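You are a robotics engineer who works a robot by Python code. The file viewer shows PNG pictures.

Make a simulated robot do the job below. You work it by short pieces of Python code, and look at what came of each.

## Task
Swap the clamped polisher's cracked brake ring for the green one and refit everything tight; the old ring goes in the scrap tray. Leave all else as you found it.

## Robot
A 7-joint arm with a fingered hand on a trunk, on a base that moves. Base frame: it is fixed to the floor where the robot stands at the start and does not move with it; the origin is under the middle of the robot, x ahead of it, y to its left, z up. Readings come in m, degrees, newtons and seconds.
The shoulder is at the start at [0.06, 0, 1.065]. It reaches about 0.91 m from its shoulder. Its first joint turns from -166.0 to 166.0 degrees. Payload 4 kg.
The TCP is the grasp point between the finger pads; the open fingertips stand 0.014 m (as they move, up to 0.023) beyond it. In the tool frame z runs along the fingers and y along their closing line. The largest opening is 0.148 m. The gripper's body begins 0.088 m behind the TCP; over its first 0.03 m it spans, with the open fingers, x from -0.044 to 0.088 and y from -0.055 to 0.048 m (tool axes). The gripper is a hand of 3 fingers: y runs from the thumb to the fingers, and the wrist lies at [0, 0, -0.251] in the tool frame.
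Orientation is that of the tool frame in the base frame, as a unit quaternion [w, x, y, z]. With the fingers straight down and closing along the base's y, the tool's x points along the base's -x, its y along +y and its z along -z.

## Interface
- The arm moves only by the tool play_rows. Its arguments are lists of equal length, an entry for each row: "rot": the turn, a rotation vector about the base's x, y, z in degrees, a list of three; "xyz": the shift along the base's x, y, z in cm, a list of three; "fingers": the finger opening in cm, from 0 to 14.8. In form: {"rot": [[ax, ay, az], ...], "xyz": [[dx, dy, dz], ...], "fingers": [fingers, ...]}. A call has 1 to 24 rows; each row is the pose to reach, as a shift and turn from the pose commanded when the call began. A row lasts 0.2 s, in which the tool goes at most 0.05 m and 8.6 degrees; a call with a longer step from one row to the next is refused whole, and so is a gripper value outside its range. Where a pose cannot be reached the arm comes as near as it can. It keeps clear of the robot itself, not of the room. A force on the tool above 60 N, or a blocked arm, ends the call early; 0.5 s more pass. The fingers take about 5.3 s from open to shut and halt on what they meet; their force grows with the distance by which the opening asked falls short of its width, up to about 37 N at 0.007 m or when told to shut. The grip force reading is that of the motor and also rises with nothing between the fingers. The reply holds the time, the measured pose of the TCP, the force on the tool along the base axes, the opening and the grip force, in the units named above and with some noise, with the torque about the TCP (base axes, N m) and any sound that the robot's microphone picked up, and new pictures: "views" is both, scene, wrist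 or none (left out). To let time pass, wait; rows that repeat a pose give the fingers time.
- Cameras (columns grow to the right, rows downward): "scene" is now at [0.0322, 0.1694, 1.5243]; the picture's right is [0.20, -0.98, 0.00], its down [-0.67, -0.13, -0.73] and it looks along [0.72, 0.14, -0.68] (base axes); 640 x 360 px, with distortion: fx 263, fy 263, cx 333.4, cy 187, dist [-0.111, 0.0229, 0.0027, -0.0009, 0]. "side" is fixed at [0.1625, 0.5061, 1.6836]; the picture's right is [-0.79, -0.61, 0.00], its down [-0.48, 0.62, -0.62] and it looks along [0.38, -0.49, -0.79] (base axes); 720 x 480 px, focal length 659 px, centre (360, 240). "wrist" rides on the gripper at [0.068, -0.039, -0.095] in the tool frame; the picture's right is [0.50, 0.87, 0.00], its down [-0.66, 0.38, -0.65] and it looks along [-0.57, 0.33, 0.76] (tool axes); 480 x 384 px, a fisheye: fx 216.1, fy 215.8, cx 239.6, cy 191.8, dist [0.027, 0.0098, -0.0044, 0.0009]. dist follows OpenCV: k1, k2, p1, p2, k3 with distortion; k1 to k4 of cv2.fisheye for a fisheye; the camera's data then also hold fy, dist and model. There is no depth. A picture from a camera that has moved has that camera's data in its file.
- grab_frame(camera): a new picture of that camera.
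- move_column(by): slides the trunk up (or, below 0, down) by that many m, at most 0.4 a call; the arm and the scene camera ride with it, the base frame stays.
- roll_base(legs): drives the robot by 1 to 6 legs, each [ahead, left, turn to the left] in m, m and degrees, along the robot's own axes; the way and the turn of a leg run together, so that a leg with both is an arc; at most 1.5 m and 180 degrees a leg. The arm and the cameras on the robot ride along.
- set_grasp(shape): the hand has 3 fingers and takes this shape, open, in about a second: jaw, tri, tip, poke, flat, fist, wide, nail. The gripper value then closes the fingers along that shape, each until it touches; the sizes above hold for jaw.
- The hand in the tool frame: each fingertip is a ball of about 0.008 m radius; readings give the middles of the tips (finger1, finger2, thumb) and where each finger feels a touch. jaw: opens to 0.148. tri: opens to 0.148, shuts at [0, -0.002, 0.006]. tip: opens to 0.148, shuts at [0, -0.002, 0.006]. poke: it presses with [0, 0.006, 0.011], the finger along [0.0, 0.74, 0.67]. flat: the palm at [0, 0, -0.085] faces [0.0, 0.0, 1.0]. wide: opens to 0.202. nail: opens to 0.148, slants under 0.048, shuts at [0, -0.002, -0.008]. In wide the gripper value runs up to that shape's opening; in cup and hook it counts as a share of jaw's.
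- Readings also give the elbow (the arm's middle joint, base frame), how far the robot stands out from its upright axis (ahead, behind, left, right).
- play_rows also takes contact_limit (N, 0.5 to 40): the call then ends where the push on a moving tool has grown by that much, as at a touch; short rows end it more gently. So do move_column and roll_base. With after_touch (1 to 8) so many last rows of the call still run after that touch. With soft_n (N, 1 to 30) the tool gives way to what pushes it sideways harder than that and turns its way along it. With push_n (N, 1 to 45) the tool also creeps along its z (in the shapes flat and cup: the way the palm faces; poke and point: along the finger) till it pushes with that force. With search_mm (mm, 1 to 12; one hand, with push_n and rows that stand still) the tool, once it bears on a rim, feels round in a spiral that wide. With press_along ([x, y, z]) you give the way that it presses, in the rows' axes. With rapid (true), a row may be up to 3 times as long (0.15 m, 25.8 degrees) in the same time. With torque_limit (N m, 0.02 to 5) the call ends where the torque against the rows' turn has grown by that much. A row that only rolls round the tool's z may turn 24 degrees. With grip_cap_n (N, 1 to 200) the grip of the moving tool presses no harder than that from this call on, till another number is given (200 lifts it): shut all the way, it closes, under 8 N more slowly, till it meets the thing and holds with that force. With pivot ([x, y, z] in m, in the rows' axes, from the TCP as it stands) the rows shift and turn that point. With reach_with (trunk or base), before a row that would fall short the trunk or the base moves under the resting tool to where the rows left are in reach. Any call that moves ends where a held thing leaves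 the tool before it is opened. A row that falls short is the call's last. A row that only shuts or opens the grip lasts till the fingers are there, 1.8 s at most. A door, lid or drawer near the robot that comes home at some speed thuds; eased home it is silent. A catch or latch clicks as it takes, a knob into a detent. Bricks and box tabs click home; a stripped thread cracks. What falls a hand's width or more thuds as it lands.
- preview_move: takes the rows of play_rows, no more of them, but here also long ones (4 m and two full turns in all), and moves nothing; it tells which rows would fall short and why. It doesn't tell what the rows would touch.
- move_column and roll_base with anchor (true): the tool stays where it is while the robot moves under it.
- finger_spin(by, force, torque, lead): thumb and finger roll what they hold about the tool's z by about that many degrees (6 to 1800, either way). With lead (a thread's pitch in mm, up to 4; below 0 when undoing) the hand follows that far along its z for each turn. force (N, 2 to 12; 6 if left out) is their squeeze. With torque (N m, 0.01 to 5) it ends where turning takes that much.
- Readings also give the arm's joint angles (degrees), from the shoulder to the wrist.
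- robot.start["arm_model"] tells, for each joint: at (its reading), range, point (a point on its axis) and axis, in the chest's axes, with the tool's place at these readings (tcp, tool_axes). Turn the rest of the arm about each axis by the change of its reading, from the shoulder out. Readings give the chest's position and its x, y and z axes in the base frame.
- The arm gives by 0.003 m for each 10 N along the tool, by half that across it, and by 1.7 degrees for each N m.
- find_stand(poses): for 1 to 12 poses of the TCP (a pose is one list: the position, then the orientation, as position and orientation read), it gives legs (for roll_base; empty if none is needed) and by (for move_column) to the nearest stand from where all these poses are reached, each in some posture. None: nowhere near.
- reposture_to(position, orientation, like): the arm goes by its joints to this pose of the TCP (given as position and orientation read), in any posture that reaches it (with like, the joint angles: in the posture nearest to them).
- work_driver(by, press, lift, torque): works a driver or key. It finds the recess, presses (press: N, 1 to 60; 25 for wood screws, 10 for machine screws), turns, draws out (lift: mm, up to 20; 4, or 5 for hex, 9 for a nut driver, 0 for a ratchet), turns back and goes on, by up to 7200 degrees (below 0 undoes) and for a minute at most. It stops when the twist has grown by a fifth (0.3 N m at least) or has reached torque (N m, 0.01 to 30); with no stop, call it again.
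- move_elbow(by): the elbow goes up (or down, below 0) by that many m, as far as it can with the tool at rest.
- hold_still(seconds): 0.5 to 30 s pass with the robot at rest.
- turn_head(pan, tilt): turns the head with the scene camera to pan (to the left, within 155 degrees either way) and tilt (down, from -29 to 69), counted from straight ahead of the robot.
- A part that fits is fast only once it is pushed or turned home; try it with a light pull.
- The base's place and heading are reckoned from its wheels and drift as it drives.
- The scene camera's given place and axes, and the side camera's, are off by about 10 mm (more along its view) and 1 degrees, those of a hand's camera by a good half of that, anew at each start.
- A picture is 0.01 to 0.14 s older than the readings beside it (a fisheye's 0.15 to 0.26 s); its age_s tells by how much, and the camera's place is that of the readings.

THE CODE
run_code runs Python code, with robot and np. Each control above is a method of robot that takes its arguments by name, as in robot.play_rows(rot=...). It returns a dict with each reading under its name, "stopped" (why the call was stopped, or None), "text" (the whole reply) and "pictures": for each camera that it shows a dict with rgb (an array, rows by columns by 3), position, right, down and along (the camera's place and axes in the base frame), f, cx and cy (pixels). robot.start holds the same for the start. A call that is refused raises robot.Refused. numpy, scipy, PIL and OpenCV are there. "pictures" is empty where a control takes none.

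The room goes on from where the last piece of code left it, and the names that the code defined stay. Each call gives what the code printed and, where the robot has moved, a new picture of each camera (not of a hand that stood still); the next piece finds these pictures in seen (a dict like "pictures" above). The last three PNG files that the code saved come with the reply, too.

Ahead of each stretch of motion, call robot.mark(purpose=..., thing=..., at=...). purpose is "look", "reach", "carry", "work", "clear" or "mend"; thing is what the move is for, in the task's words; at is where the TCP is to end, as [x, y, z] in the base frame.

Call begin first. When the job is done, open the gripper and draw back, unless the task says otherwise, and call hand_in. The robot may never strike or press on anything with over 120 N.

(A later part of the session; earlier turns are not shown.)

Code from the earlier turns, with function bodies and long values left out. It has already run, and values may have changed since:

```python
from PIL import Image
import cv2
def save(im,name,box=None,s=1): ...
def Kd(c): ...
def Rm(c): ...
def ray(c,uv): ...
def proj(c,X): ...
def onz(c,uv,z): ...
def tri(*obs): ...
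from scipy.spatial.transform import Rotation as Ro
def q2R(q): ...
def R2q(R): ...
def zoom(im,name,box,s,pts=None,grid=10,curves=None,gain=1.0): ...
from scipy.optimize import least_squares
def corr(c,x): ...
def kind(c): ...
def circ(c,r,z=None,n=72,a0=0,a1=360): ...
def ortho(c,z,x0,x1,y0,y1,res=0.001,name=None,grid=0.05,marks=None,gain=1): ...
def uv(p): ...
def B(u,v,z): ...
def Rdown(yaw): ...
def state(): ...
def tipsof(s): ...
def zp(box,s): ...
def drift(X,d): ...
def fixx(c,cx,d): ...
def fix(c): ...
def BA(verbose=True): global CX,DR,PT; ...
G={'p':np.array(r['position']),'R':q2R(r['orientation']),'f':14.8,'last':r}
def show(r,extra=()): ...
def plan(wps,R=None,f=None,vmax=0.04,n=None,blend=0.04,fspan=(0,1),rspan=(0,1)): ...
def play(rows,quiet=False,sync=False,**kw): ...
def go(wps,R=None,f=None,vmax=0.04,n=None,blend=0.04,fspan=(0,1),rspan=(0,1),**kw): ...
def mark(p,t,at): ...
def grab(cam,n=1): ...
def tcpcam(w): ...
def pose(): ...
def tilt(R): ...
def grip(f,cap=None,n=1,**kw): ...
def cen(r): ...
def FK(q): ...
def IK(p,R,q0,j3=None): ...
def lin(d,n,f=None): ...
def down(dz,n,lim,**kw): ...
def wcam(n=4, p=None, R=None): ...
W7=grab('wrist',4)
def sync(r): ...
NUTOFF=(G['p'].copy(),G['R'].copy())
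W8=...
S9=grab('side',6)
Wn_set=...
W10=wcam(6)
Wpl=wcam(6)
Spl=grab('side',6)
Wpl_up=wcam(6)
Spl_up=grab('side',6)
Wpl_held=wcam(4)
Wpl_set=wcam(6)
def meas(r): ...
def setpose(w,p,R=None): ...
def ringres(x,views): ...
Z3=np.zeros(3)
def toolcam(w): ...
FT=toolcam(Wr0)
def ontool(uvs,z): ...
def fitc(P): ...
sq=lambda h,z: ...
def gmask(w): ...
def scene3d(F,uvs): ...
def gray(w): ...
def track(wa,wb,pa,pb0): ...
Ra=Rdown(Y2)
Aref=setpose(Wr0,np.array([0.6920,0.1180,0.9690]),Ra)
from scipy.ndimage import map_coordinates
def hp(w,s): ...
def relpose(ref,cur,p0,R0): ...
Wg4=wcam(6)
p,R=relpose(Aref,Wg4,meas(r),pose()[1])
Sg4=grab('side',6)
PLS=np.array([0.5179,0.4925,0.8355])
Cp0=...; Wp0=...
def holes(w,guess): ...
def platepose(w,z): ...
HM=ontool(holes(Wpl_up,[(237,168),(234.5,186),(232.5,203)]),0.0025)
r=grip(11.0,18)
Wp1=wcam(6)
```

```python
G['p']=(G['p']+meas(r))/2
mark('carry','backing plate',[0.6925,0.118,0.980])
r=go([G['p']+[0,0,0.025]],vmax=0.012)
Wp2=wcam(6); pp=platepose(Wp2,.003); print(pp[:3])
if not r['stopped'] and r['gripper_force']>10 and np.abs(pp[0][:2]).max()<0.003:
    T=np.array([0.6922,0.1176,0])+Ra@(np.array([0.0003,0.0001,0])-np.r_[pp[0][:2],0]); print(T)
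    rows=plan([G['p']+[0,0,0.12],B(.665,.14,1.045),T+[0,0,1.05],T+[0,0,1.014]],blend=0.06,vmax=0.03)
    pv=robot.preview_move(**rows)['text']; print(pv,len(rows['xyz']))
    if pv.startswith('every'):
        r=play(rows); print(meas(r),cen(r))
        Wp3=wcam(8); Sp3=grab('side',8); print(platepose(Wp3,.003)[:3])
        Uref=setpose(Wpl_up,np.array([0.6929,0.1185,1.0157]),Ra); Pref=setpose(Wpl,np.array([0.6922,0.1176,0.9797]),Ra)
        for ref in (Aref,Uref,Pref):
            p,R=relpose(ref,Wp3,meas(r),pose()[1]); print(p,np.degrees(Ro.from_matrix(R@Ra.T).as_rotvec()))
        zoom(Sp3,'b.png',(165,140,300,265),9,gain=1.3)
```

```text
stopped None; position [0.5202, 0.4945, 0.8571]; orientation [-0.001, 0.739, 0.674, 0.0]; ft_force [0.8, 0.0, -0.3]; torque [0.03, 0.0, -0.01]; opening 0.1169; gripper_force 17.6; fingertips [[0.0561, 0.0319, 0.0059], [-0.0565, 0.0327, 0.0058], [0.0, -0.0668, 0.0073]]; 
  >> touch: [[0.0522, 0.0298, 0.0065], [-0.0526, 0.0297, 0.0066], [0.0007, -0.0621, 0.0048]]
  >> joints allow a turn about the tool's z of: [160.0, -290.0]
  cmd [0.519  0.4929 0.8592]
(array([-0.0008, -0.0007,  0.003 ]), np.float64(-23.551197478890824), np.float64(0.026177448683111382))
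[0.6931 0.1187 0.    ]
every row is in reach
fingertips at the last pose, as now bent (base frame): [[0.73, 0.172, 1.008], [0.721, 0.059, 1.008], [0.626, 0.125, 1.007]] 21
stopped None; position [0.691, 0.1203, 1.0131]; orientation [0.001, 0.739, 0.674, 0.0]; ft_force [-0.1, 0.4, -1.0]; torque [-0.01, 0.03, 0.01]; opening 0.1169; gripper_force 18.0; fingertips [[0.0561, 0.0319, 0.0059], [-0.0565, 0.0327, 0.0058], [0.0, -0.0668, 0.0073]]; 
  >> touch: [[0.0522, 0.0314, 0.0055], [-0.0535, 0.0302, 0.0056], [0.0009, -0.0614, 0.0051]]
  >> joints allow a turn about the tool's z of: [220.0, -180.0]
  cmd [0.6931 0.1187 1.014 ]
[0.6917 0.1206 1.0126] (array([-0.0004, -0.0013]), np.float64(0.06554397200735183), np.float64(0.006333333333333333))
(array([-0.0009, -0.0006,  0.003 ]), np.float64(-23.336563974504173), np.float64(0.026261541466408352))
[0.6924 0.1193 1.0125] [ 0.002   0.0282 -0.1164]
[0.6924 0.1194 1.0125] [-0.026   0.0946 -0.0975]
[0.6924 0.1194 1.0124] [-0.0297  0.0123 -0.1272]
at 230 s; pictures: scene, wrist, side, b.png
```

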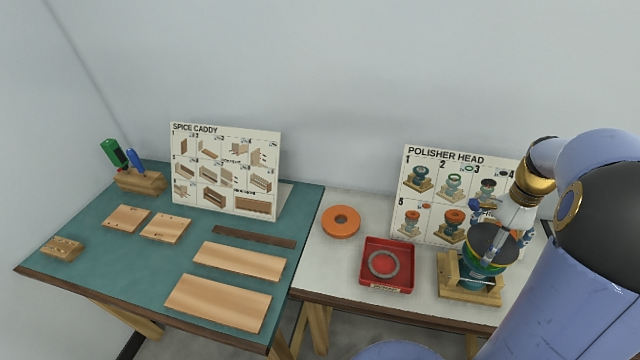

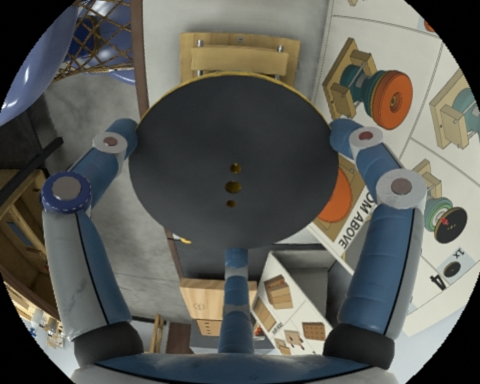

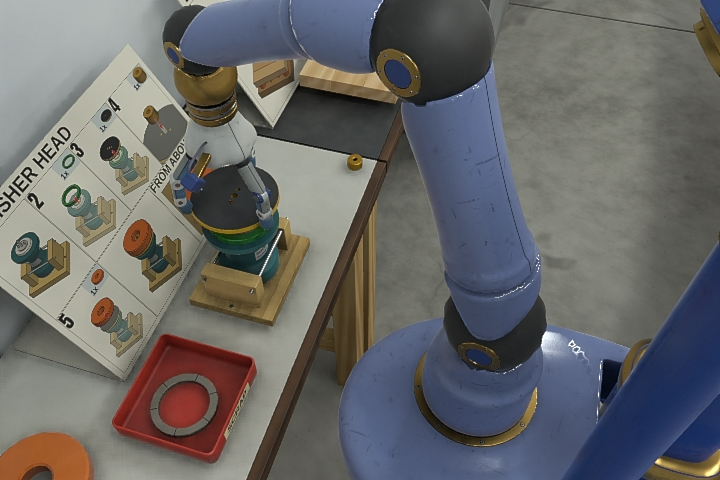

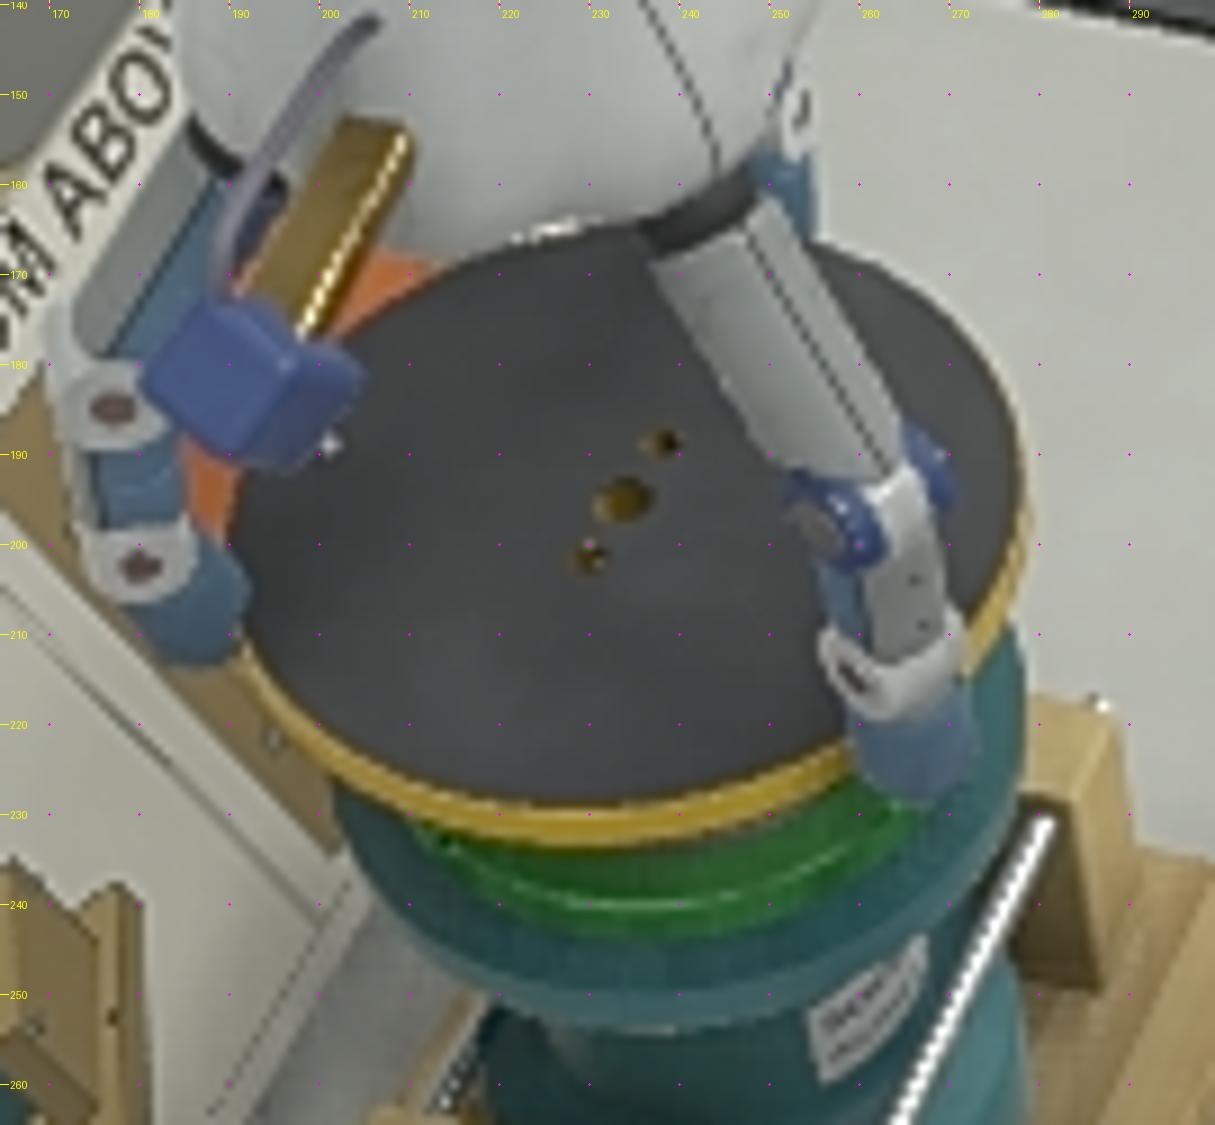

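```python
def sholes(s,guess,z):
    a=s['rgb'].astype(float); out=[]
    for u0,v0 in guess:
        for it in range(3):
            v,u=np.mgrid[int(v0)-6:int(v0)+7,int(u0)-6:int(u0)+7]; b=a[v,u,2]; rr=np.hypot(u-u0,v-v0)
            bg=np.median(b[(rr>3)&(rr<5)]); m=np.clip((bg-b)/bg-0.1,0,0.5)*(rr<3); u0,v0=(m*u).sum()/m.sum(),(m*v).sum()/m.sum()
        out.append((u0,v0))
    X=onz(fix(s),out,z); d=X[0]-X[1]; return X.mean(0),np.degrees(np.arctan2(d[1],d[0]))
print(sholes(S9,[(233.7,216.2),(241.3,203.1)],.978),sholes(Spl,[(233.5,215.7),(241.6,202.8)],.978),sholes(Spl_up,[(229,198.8),(237.2,185.6)],1.014),sholes(Sp3,[(230,201.5),(238.3,188.7)],1.0103))
G['p']=np.array([0.6924,0.1194,1.0125]); T=np.array([0.6931,0.1187,0])
Rp=Ro.from_euler('z',1.7,degrees=True).as_matrix()@G['R']
r=go([T+[0,0,1.0072]],Rp,n=3,contact_limit=3)
def where(r,ref=None,n=4):
    w=wcam(n); p,R=relpose(Pref if ref is None else ref,w,meas(r),pose()[1]); return w,p,R
w,p,R=where(r); pp=platepose(w,.003); print(p,pp[:3],'hole at',p+R@pp[0],'want',np.array([0.6922,0.1176,0.9797])+Ra@np.array([.0003,.0001,.0025]))
```

```text
(array([0.6901, 0.1192, 0.978 ]), np.float64(110.78751909706345)) (array([0.6907, 0.1182, 0.978 ]), np.float64(108.61080026901524)) (array([0.6915, 0.119 , 1.014 ]), np.float64(109.29691820484464)) (array([0.6891, 0.1203, 1.0103]), np.float64(107.24779712467753))
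stopped None; position [0.6947, 0.1178, 1.009]; orientation [0.0, 0.728, 0.685, -0.001]; ft_force [-0.1, -0.1, -0.1]; torque [0.0, -0.02, 0.02]; opening 0.1169; gripper_force 18.0; fingertips [[0.0561, 0.0319, 0.0059], [-0.0565, 0.0327, 0.0058], [0.0, -0.0668, 0.0073]]; 
  >> touch: [[0.0518, 0.0312, 0.0054], [-0.0528, 0.0301, 0.0063], [0.0004, -0.0619, 0.0051]]
  >> joints allow a turn about the tool's z of: [220.0, -180.0]
  cmd [0.6931 0.1187 1.0072]
[0.694  0.1185 1.0086] (array([-0.0009, -0.0005,  0.003 ]), np.float64(-23.339439775235775), np.float64(0.026282403338898874)) hole at [0.6934 0.1176 1.0056] want [0.6923 0.1179 0.9772]
at 231 s; pictures: scene, wrist, side
```

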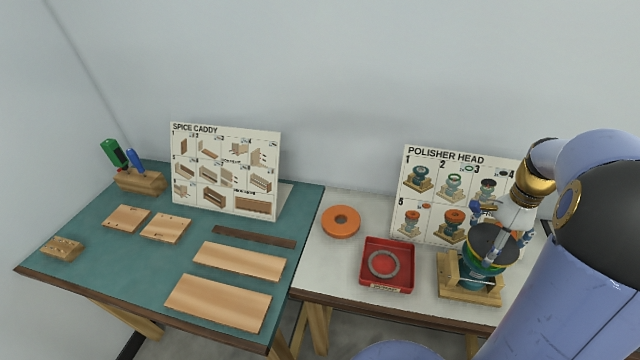

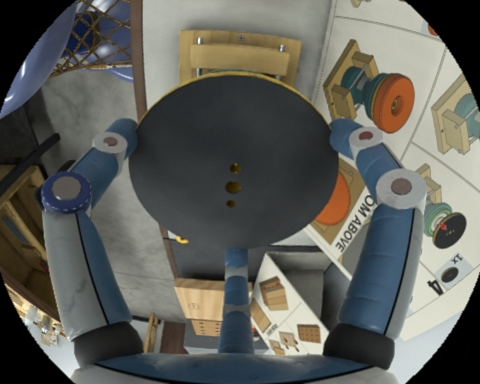

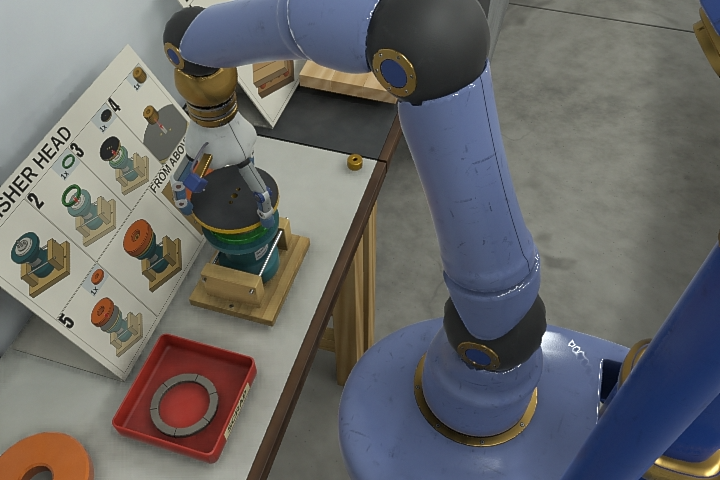

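```python
G['p']=p.copy()
zs=np.r_[-0.1,-0.25,-0.4,-0.6,np.arange(-0.85,-3.11,-0.25)]
rows=dict(rot=[[0,0,0.4]]*len(zs),xyz=[[-0.11,0.06,float(z)] for z in zs],fingers=[G['f']]*len(zs))
Rk=G['R'].copy()
r=play(rows,contact_limit=4); G['R']=Ro.from_euler('z',0.4,degrees=True).as_matrix()@Rk
w,p,R=where(r); print(p,meas(r))
zoom(w,'a.png',(110,60,360,270),5,gain=1.3); zoom(grab('side',6),'b.png',(165,160,300,265),9,gain=1.3)
```

```text
stopped stopped in row 14: the force on the tool changed by as much as was asked; the commanded pose now lies on the row's line, as far along as the tool got; position [0.6924, 0.1204, 0.9789]; orientation [0.0, 0.725, 0.689, -0.001]; ft_force [-0.1, -0.5, 0.3]; torque [0.02, -0.03, 0.0]; opening 0.1169; gripper_force 18.3; fingertips [[0.0561, 0.0319, 0.0059], [-0.0565, 0.0327, 0.0058], [0.0, -0.0668, 0.0073]]; 
  >> touch: [[0.0514, 0.0312, 0.0064], [-0.0532, 0.0297, 0.006], [0.0004, -0.0617, 0.0046]]
  >> joints allow a turn about the tool's z of: [220.0, -180.0]
  >> stopped in row 14: the force on the tool changed by as much as was asked; the commanded pose now lies on the row's line, as far along as the tool got
  cmd [0.6924 0.1204 0.9789]
[0.6934 0.1191 0.9792] [0.6926 0.1203 0.9795]
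at 234 s; pictures: scene, wrist, side, a.png, b.png
```

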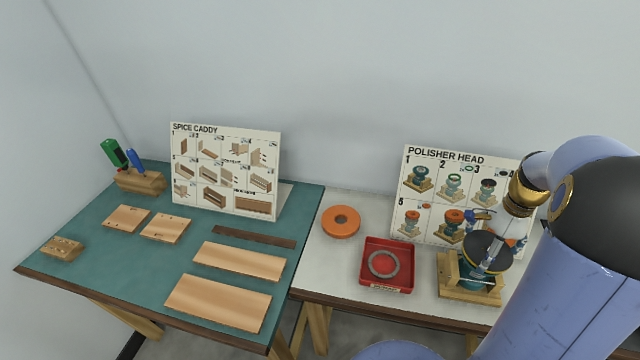

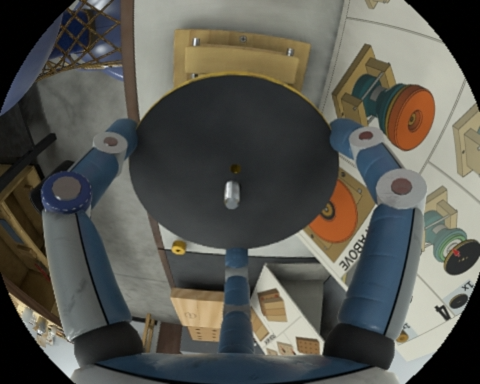

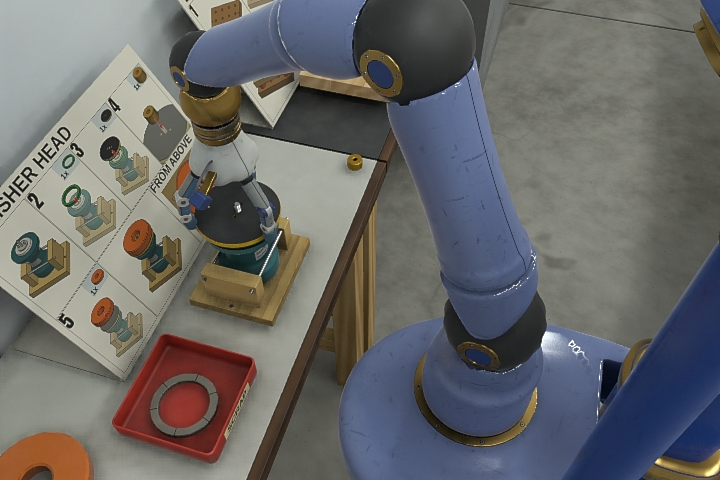

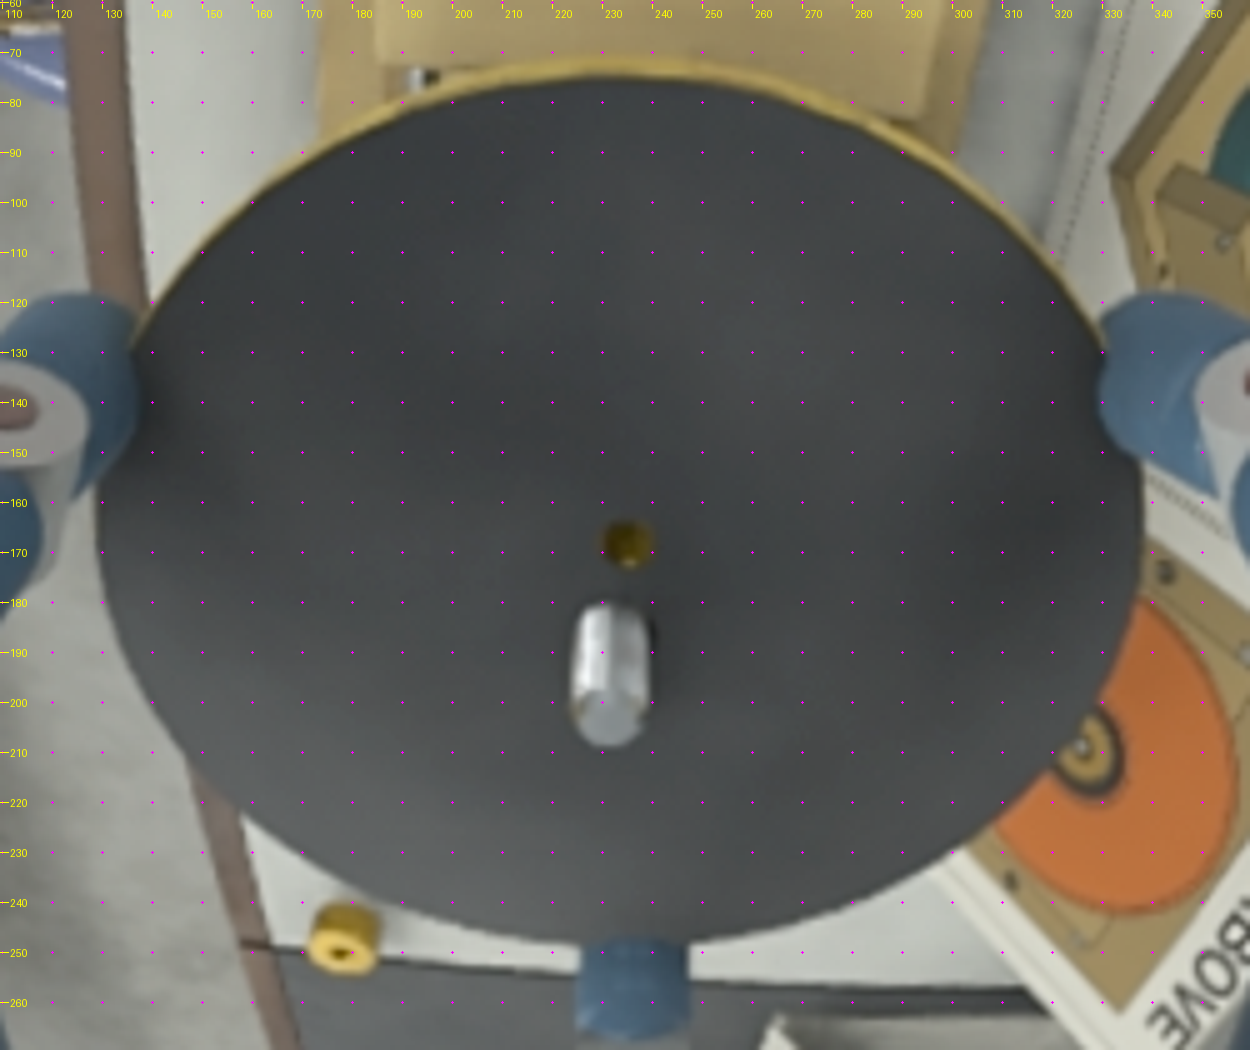

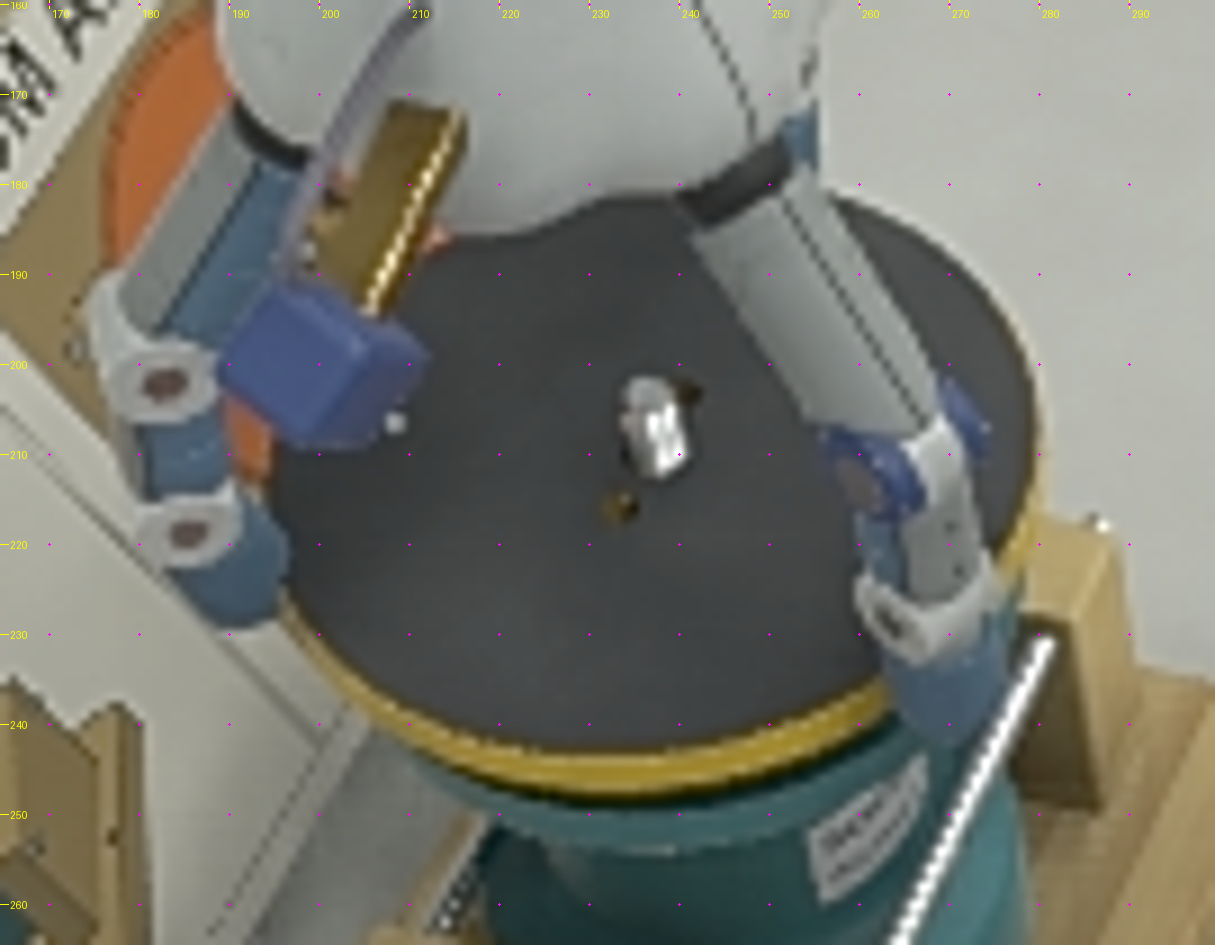

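```python
G['p']=np.array([0.6930,0.1196,0.9792])
mark('clear','backing plate',G['p'])
r=grip(13.7)
NP=np.array([0.7132,-0.1797,0])
if r['gripper_force']<1:
    mark('reach','brass nut',NP+[0,0,0.8355])
    rows=plan([G['p']+[0,0,0.055],B(.635,-.34,1.03),NP+[0,0,0.93],NP+[0,0,0.862]],Ra,f=4.4,blend=0.05,fspan=(0.2,1),n=21)
    pv=robot.preview_move(**rows)['text']; print(pv,len(rows['xyz']))
    if pv.startswith('every'):
        r=play(rows); print(meas(r),cen(r))
        Wn0=wcam(6,meas(r)); F=fix(Wn0); Sn0=grab('side',8)
        zoom(Wn0,'a.png',(160,110,310,240),8,gain=1.2,curves=[proj(F,circ(NP,.014,.8375,n=24)),proj(F,circ(NP,.014,.821,n=24))])
        print(sholes(Sn0,[(233.7,216.2),(241.3,203.1)],.978))
        Image.fromarray(np.hstack([cv2.resize(x['rgb'][170:262,188:288],None,fx=7,fy=7,interpolation=cv2.INTER_CUBIC) for x in(S9,Sn0)])).save('b.png')
```

```text
stopped None; position [0.6925, 0.1204, 0.9786]; orientation [0.0, 0.725, 0.689, -0.001]; ft_force [0.5, -0.6, 0.4]; torque [0.0, -0.02, 0.03]; opening 0.1362; gripper_force 0.0; fingertips [[0.0662, 0.0381, 0.0059], [-0.0673, 0.0391, 0.006], [-0.0002, -0.0768, 0.006]]; 
  >> mean force: [-0.15, 0.0, -0.06]
  >> joints allow a turn about the tool's z of: [220.0, -180.0]
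  cmd [0.693  0.1196 0.9792]
every row is in reach
fingertips at the last pose, as now bent (base frame): [[0.757, -0.118, 0.856], [0.746, -0.251, 0.856], [0.636, -0.174, 0.856]] 21
stopped None; position [0.7138, -0.1793, 0.8618]; orientation [-0.001, 0.736, 0.677, 0.001]; ft_force [-0.5, -1.1, -0.5]; torque [-0.02, -0.01, 0.01]; opening 0.0453; gripper_force 0.1; fingertips [[0.0239, 0.0138, 0.005], [-0.0242, 0.014, 0.0054], [0.0, -0.0304, 0.005]]; 
  >> joints allow a turn about the tool's z of: [240.0, -180.0]
  cmd [ 0.7132 -0.1797  0.862 ]
[ 0.7137 -0.1796  0.8618] (array([-0.0002, -0.0017]), np.float64(0.028678689493034225), np.float64(0.0051333333333333335))
(array([0.6902, 0.1196, 0.978 ]), np.float64(109.92162013164932))
at 240 s; pictures: scene, wrist, side, a.png, b.png
```

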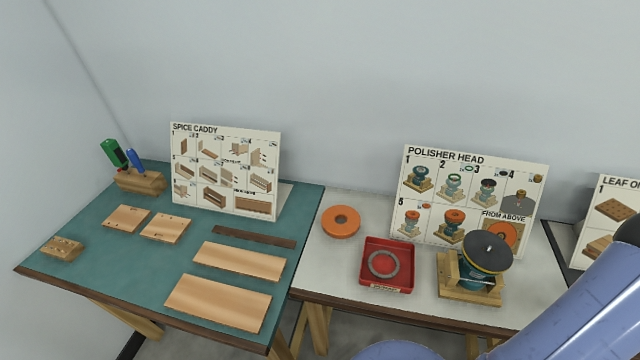

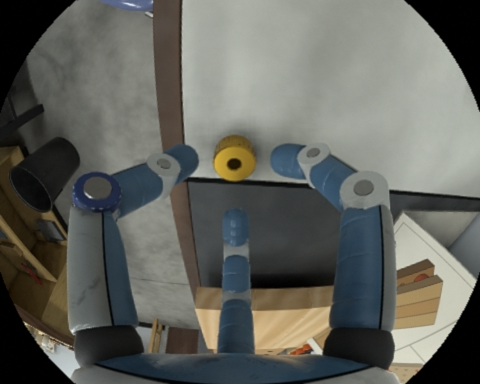

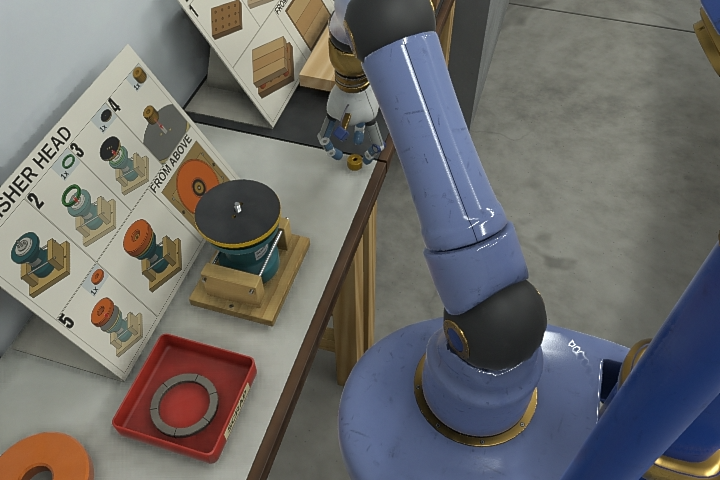

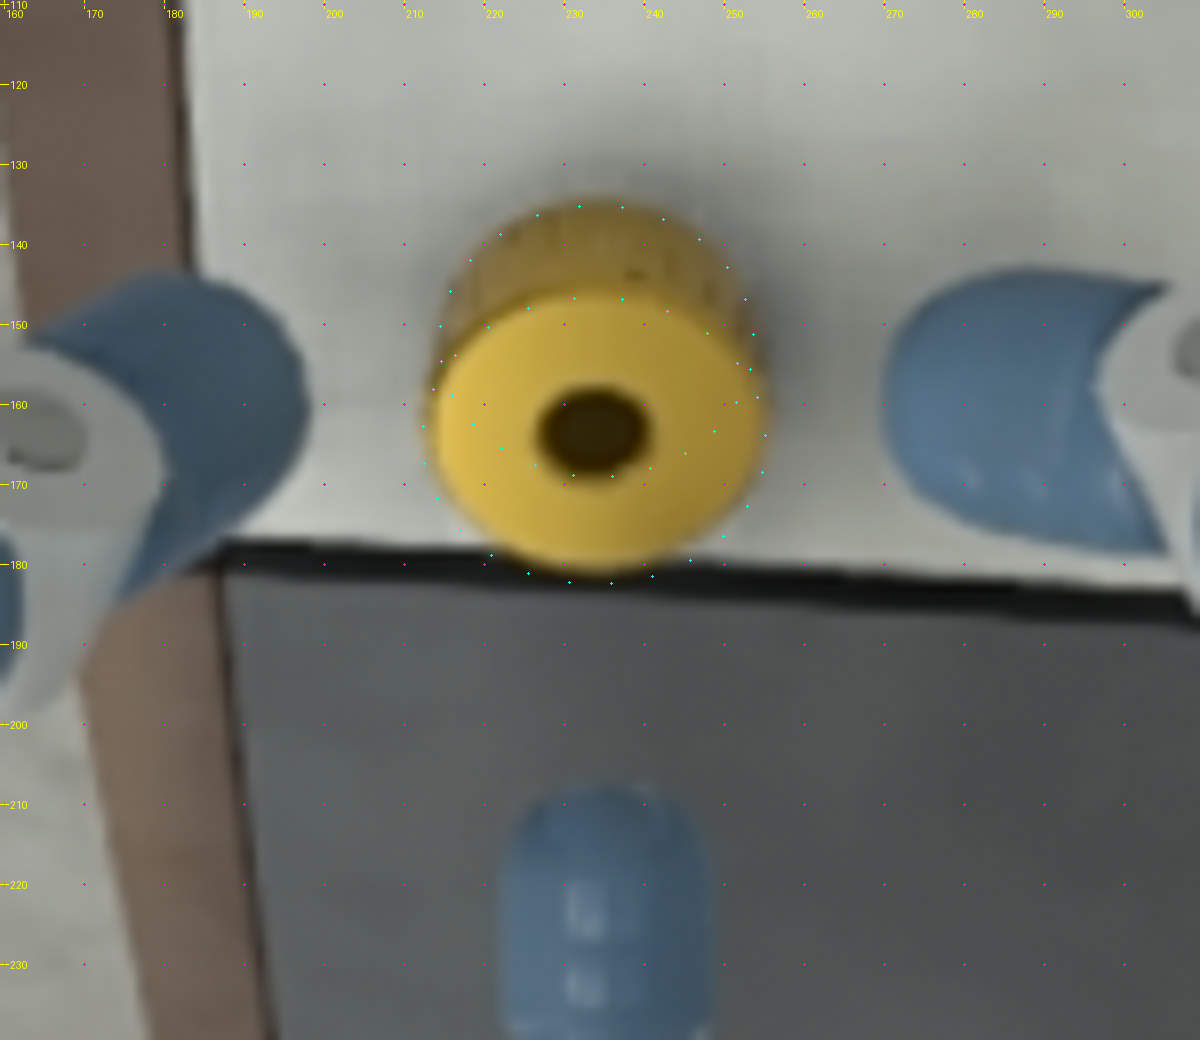

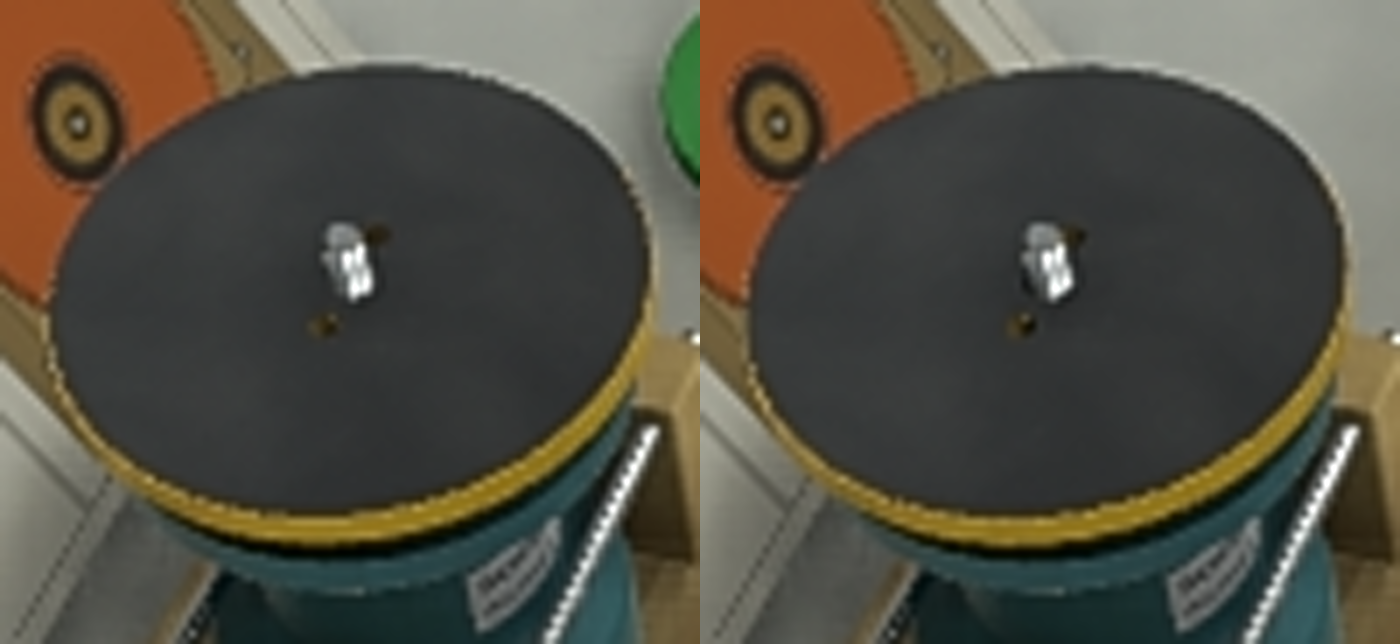

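```python
G['p']=(G['p']+meas(r))/2
r=go([NP+[0,0.0003,0.8360]],f=3.7,vmax=0.014); print(meas(r))
r=grip(1.8,15); print(meas(r),cen(r)); NG=meas(r)
Wn1=wcam(4); zoom(Wn1,'a.png',(180,130,300,250),8,gain=1.2)
def nuthole(w,g=(235,190)):
    a=w['rgb'].astype(float); u0,v0=g
    for it in range(4):
        v,u=np.mgrid[int(v0)-16:int(v0)+17,int(u0)-16:int(u0)+17]; b=a[v,u,0]; rr=np.hypot(u-u0,(v-v0)*1.3)
        bg=np.median(b[(rr>12)&(rr<15)]); m=np.clip((bg-b)/bg-0.25,0,0.3)*(rr<12); u0,v0=(m*u).sum()/m.sum(),(m*v).sum()/m.sum()
    return np.array([u0,v0])
print(nuthole(Wn1),nuthole(Wn_set),nuthole(W7),nuthole(W8))
```

```text
stopped None; position [0.7111, -0.1787, 0.8363]; orientation [-0.002, 0.736, 0.677, 0.001]; ft_force [-0.5, 0.6, -0.1]; torque [-0.02, 0.01, 0.03]; opening 0.0358; gripper_force 0.1; fingertips [[0.022, 0.0128, 0.0066], [-0.0222, 0.0122, 0.0061], [0.0006, -0.0256, 0.0053]]; 
  >> joints allow a turn about the tool's z of: [240.0, -180.0]
  cmd [ 0.7132 -0.1794  0.836 ]
[ 0.7106 -0.179   0.8363]
stopped None; position [0.7116, -0.1797, 0.8358]; orientation [-0.002, 0.736, 0.677, 0.001]; ft_force [0.0, 0.6, 0.2]; torque [0.0, -0.03, -0.03]; opening 0.0248; gripper_force 14.5; fingertips [[0.0159, 0.0101, 0.0048], [-0.016, 0.0093, 0.0051], [-0.0006, -0.0178, 0.0045]]; 
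  >> mean force: [-0.25, -0.58, 0.25]
  >> touch: [[0.013, 0.007, 0.0051], [-0.0121, 0.0069, 0.0048], [0.0005, -0.0124, 0.005]]
  >> joints allow a turn about the tool's z of: [240.0, -180.0]
  cmd [ 0.7132 -0.1794  0.836 ]
[ 0.7117 -0.1796  0.8355] (array([0.0002, 0.0006]), np.float64(0.018384840513435342), np.float64(0.0048))
[235.4267 190.8977] [233.0828 190.5244] [235.9932 191.9247] [234.7576 193.2725]
at 242 s; pictures: scene, wrist, side, a.png
```

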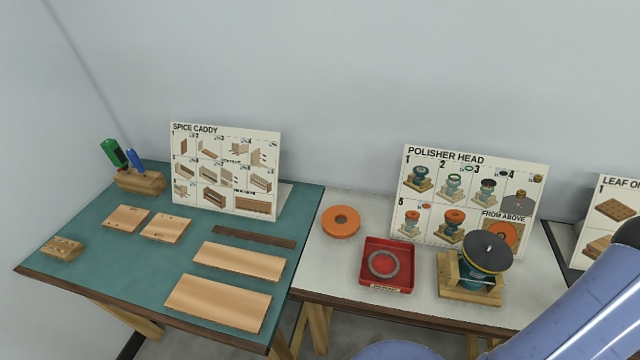

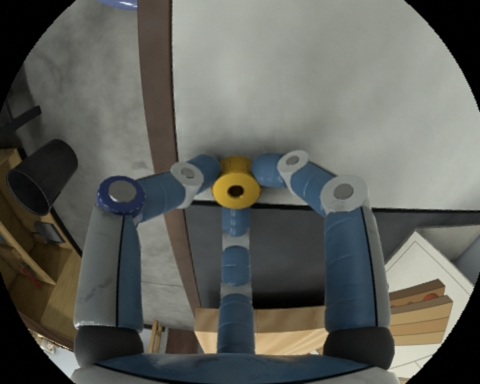

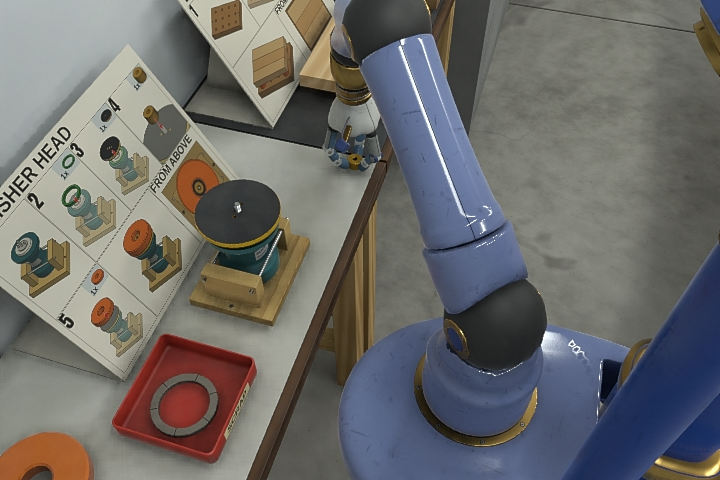

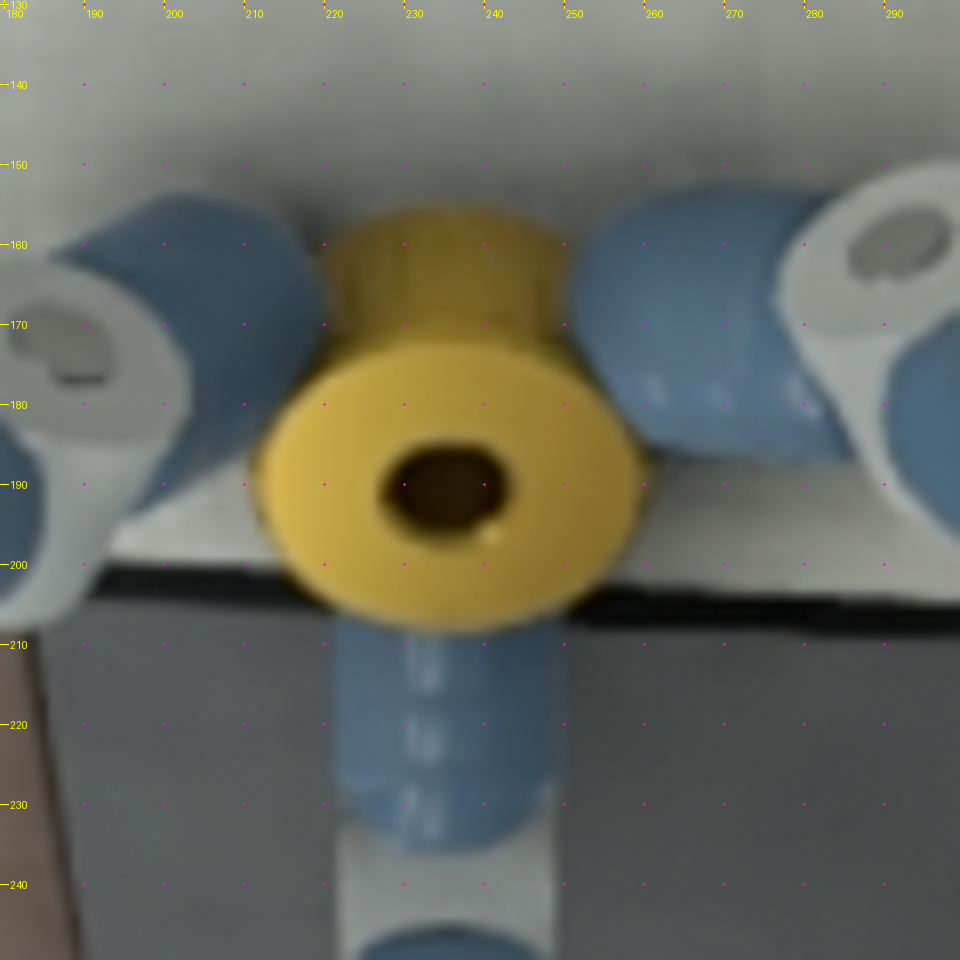

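```python
STUD=np.array([0.6921,0.1180,0])
no=ontool([nuthole(Wn1)],-0.002)[0]; print(no)
G['p']=(G['p']+meas(r))/2
G['R']=Ro.from_matrix([pose()[1],q2R(r['orientation'])]).mean().as_matrix()
T=STUD-Ra@np.r_[no[:2],0]
mark('carry','brass nut',T+[0,0,1.0])
rows=plan([G['p']+[0,0,0.20],T+[0,0,1.045],T+[0,0,1.012]],Ra,blend=0.07,vmax=0.035)
pv=robot.preview_move(**rows)['text']; print(pv,len(rows['xyz']))
if pv.startswith('every'):
    r=play(rows)
    w,p,R=where(r,n=6); no=ontool([nuthole(w)],-0.002)[0]; print(p,meas(r),no,'nut at',p+R@no,np.degrees(Ro.from_matrix(R@Ra.T).as_rotvec()))
    zoom(w,'a.png',(180,110,300,230),8,gain=1.5); zoom(grab('side',6),'b.png',(175,140,290,260),8,gain=1.3)
```

```text
[ 0.001   0.0004 -0.002 ]
every row is in reach
fingertips at the last pose, as now bent (base frame): [[0.703, 0.131, 1.008], [0.7, 0.1, 1.008], [0.674, 0.118, 1.008]] 17
stopped None; position [0.6931, 0.117, 1.013]; orientation [0.003, 0.74, 0.673, -0.002]; ft_force [0.0, 0.5, -1.1]; torque [0.0, 0.0, -0.02]; opening 0.0245; gripper_force 15.2; fingertips [[0.0159, 0.0101, 0.0048], [-0.016, 0.0093, 0.0051], [-0.0006, -0.0178, 0.0045]]; 
  >> touch: [[0.0114, 0.0073, 0.0047], [-0.0128, 0.0074, 0.0057], [0.0, -0.013, 0.0053]]
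  >> joints allow a turn about the tool's z of: [220.0, -180.0]
  cmd [0.6917 0.1171 1.012 ]
[0.6941 0.1155 1.0138] [0.6934 0.1165 1.0123] [ 0.0011  0.0004 -0.002 ] nut at [0.6946 0.1166 1.0158] [-0.364  -0.0824 -0.3583]
at 246 s; pictures: scene, wrist, side, a.png, b.png
```

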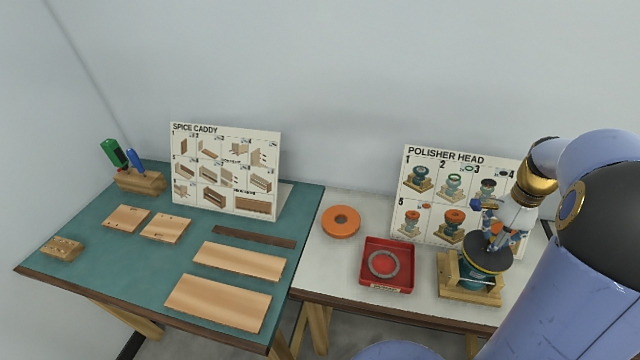

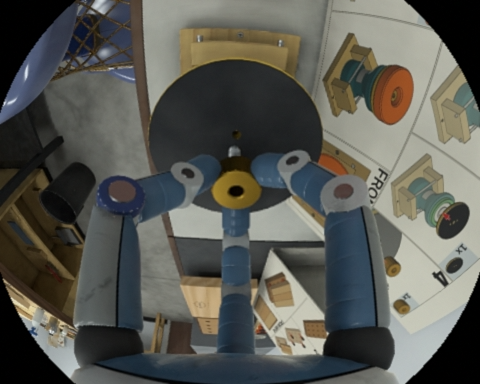

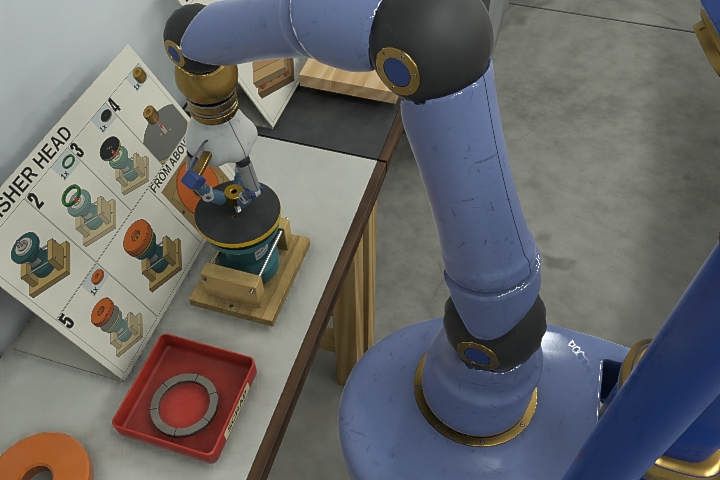

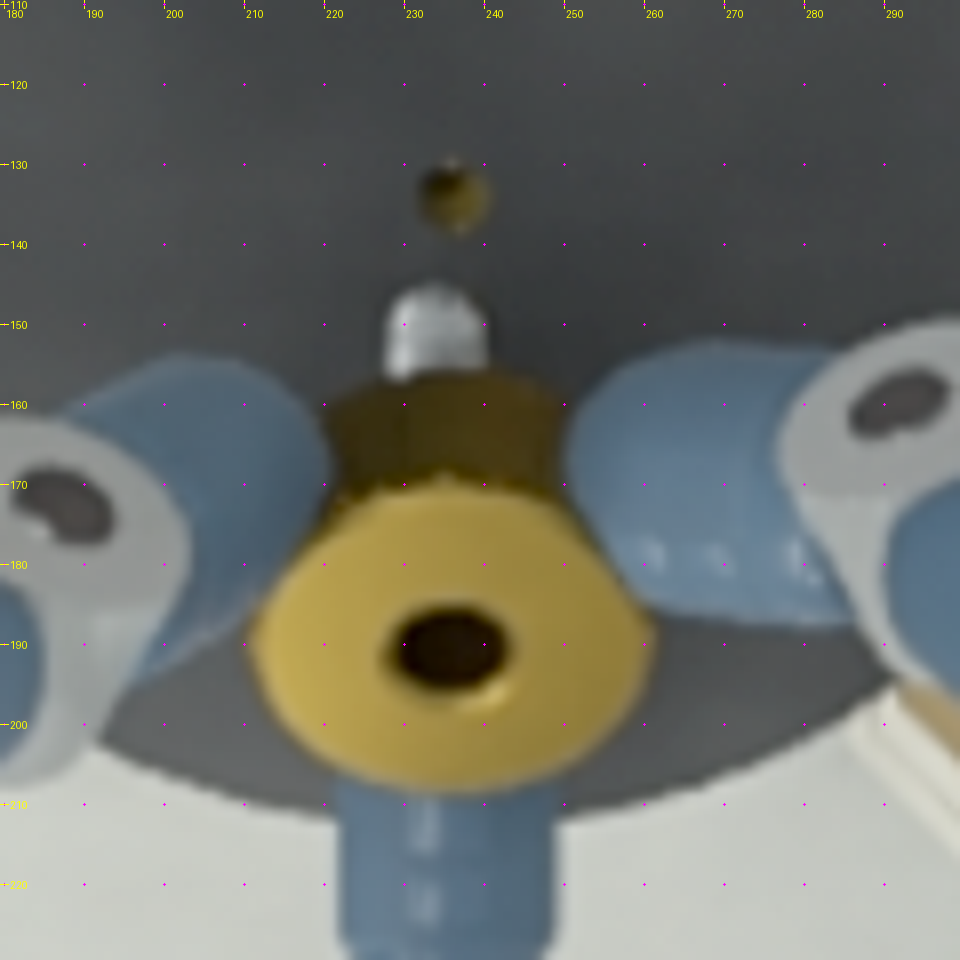

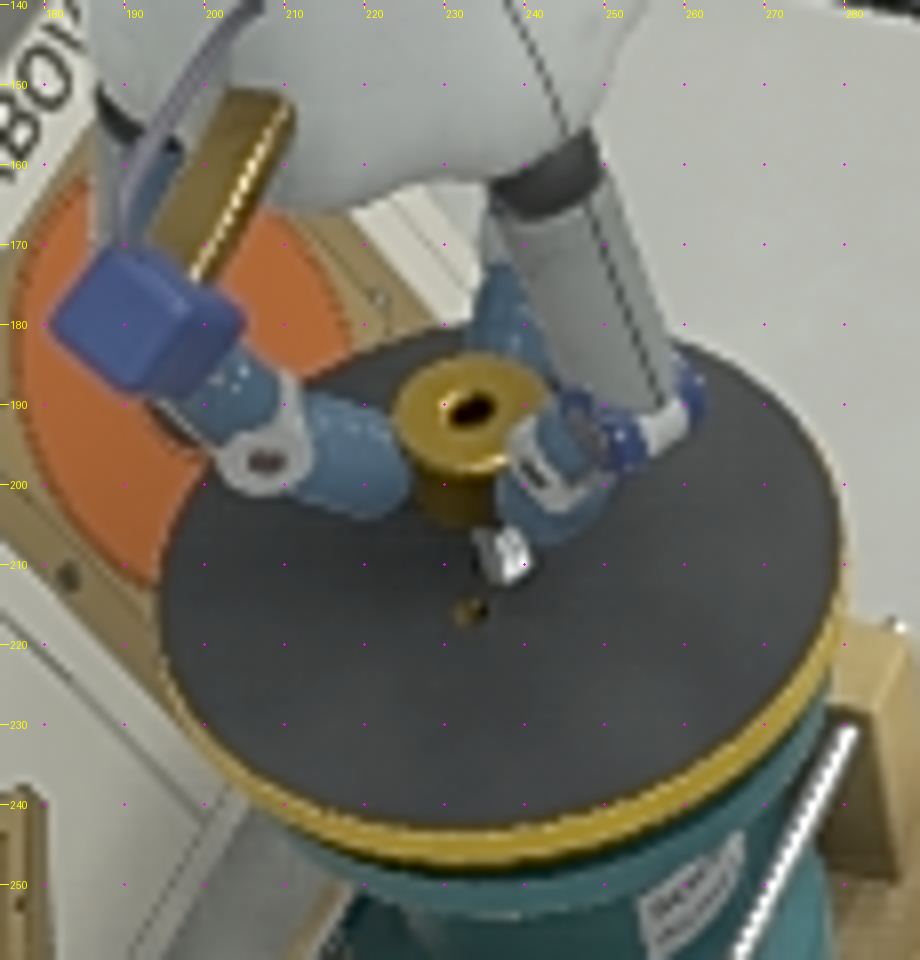

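```python
def fitplate(w,R,c0,rad=0.0615,angs=None):
    # centre of the black face relative to the TCP, base axes
    F=fix(setpose(w,Z3,R)); g=cv2.GaussianBlur(w['rgb'][...,0].astype(np.float32),(0,0),0.7); c=np.array(c0,float)
    t=np.radians(np.r_[np.arange(75,156,2),np.arange(-50,5,2),np.arange(-135,-82,2)] if angs is None else angs)
    e=np.c_[np.cos(t),np.sin(t),0*t]
    for span in (0.006,0.003):
        ds=np.linspace(-span,span,61); pts=[]
        for k in e:
            q=proj(F,c+k*(rad+ds)[:,None]); pr=map_coordinates(g,q.T[::-1],order=1); lo=pr[:6].mean()
            i=np.argmax(pr>lo+35); i=max(i,1); f_=(lo+35-pr[i-1])/(pr[i]-pr[i-1]+1e-9); pts.append(q[i-1]+(q[i]-q[i-1])*np.clip(f_,0,1))
        pts=np.array(pts)
        s=least_squares(lambda x:(np.linalg.norm(onz(F,pts,x[2])[:,:2]-x[:2],axis=1)-rad)*3000,c,loss='soft_l1',x_scale=.001); c=s.x
    return c
print('W7 (nut on stud)',fitplate(W7,NUTOFF[1],[0,0,-.023]),NUTOFF[1]@ontool([nuthole(W7)],-0.0035)[0])
print('W10',fitplate(W10,Ra,[0,0,-.026])+[0.6914,0.1163,1.0033])
c=fitplate(w,pose()[1],[0,0,-.035]); print('now',c,pose()[1]@no)
```

```text
W7 (nut on stud) [ 0.0009  0.0018 -0.0257] [0.0006 0.0015 0.0035]
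W10 [0.6926 0.1179 0.9761]
now [-0.0009  0.003  -0.0387] [0.0005 0.0011 0.002 ]
at 246 s; pictures: none, as the robot has not moved
```

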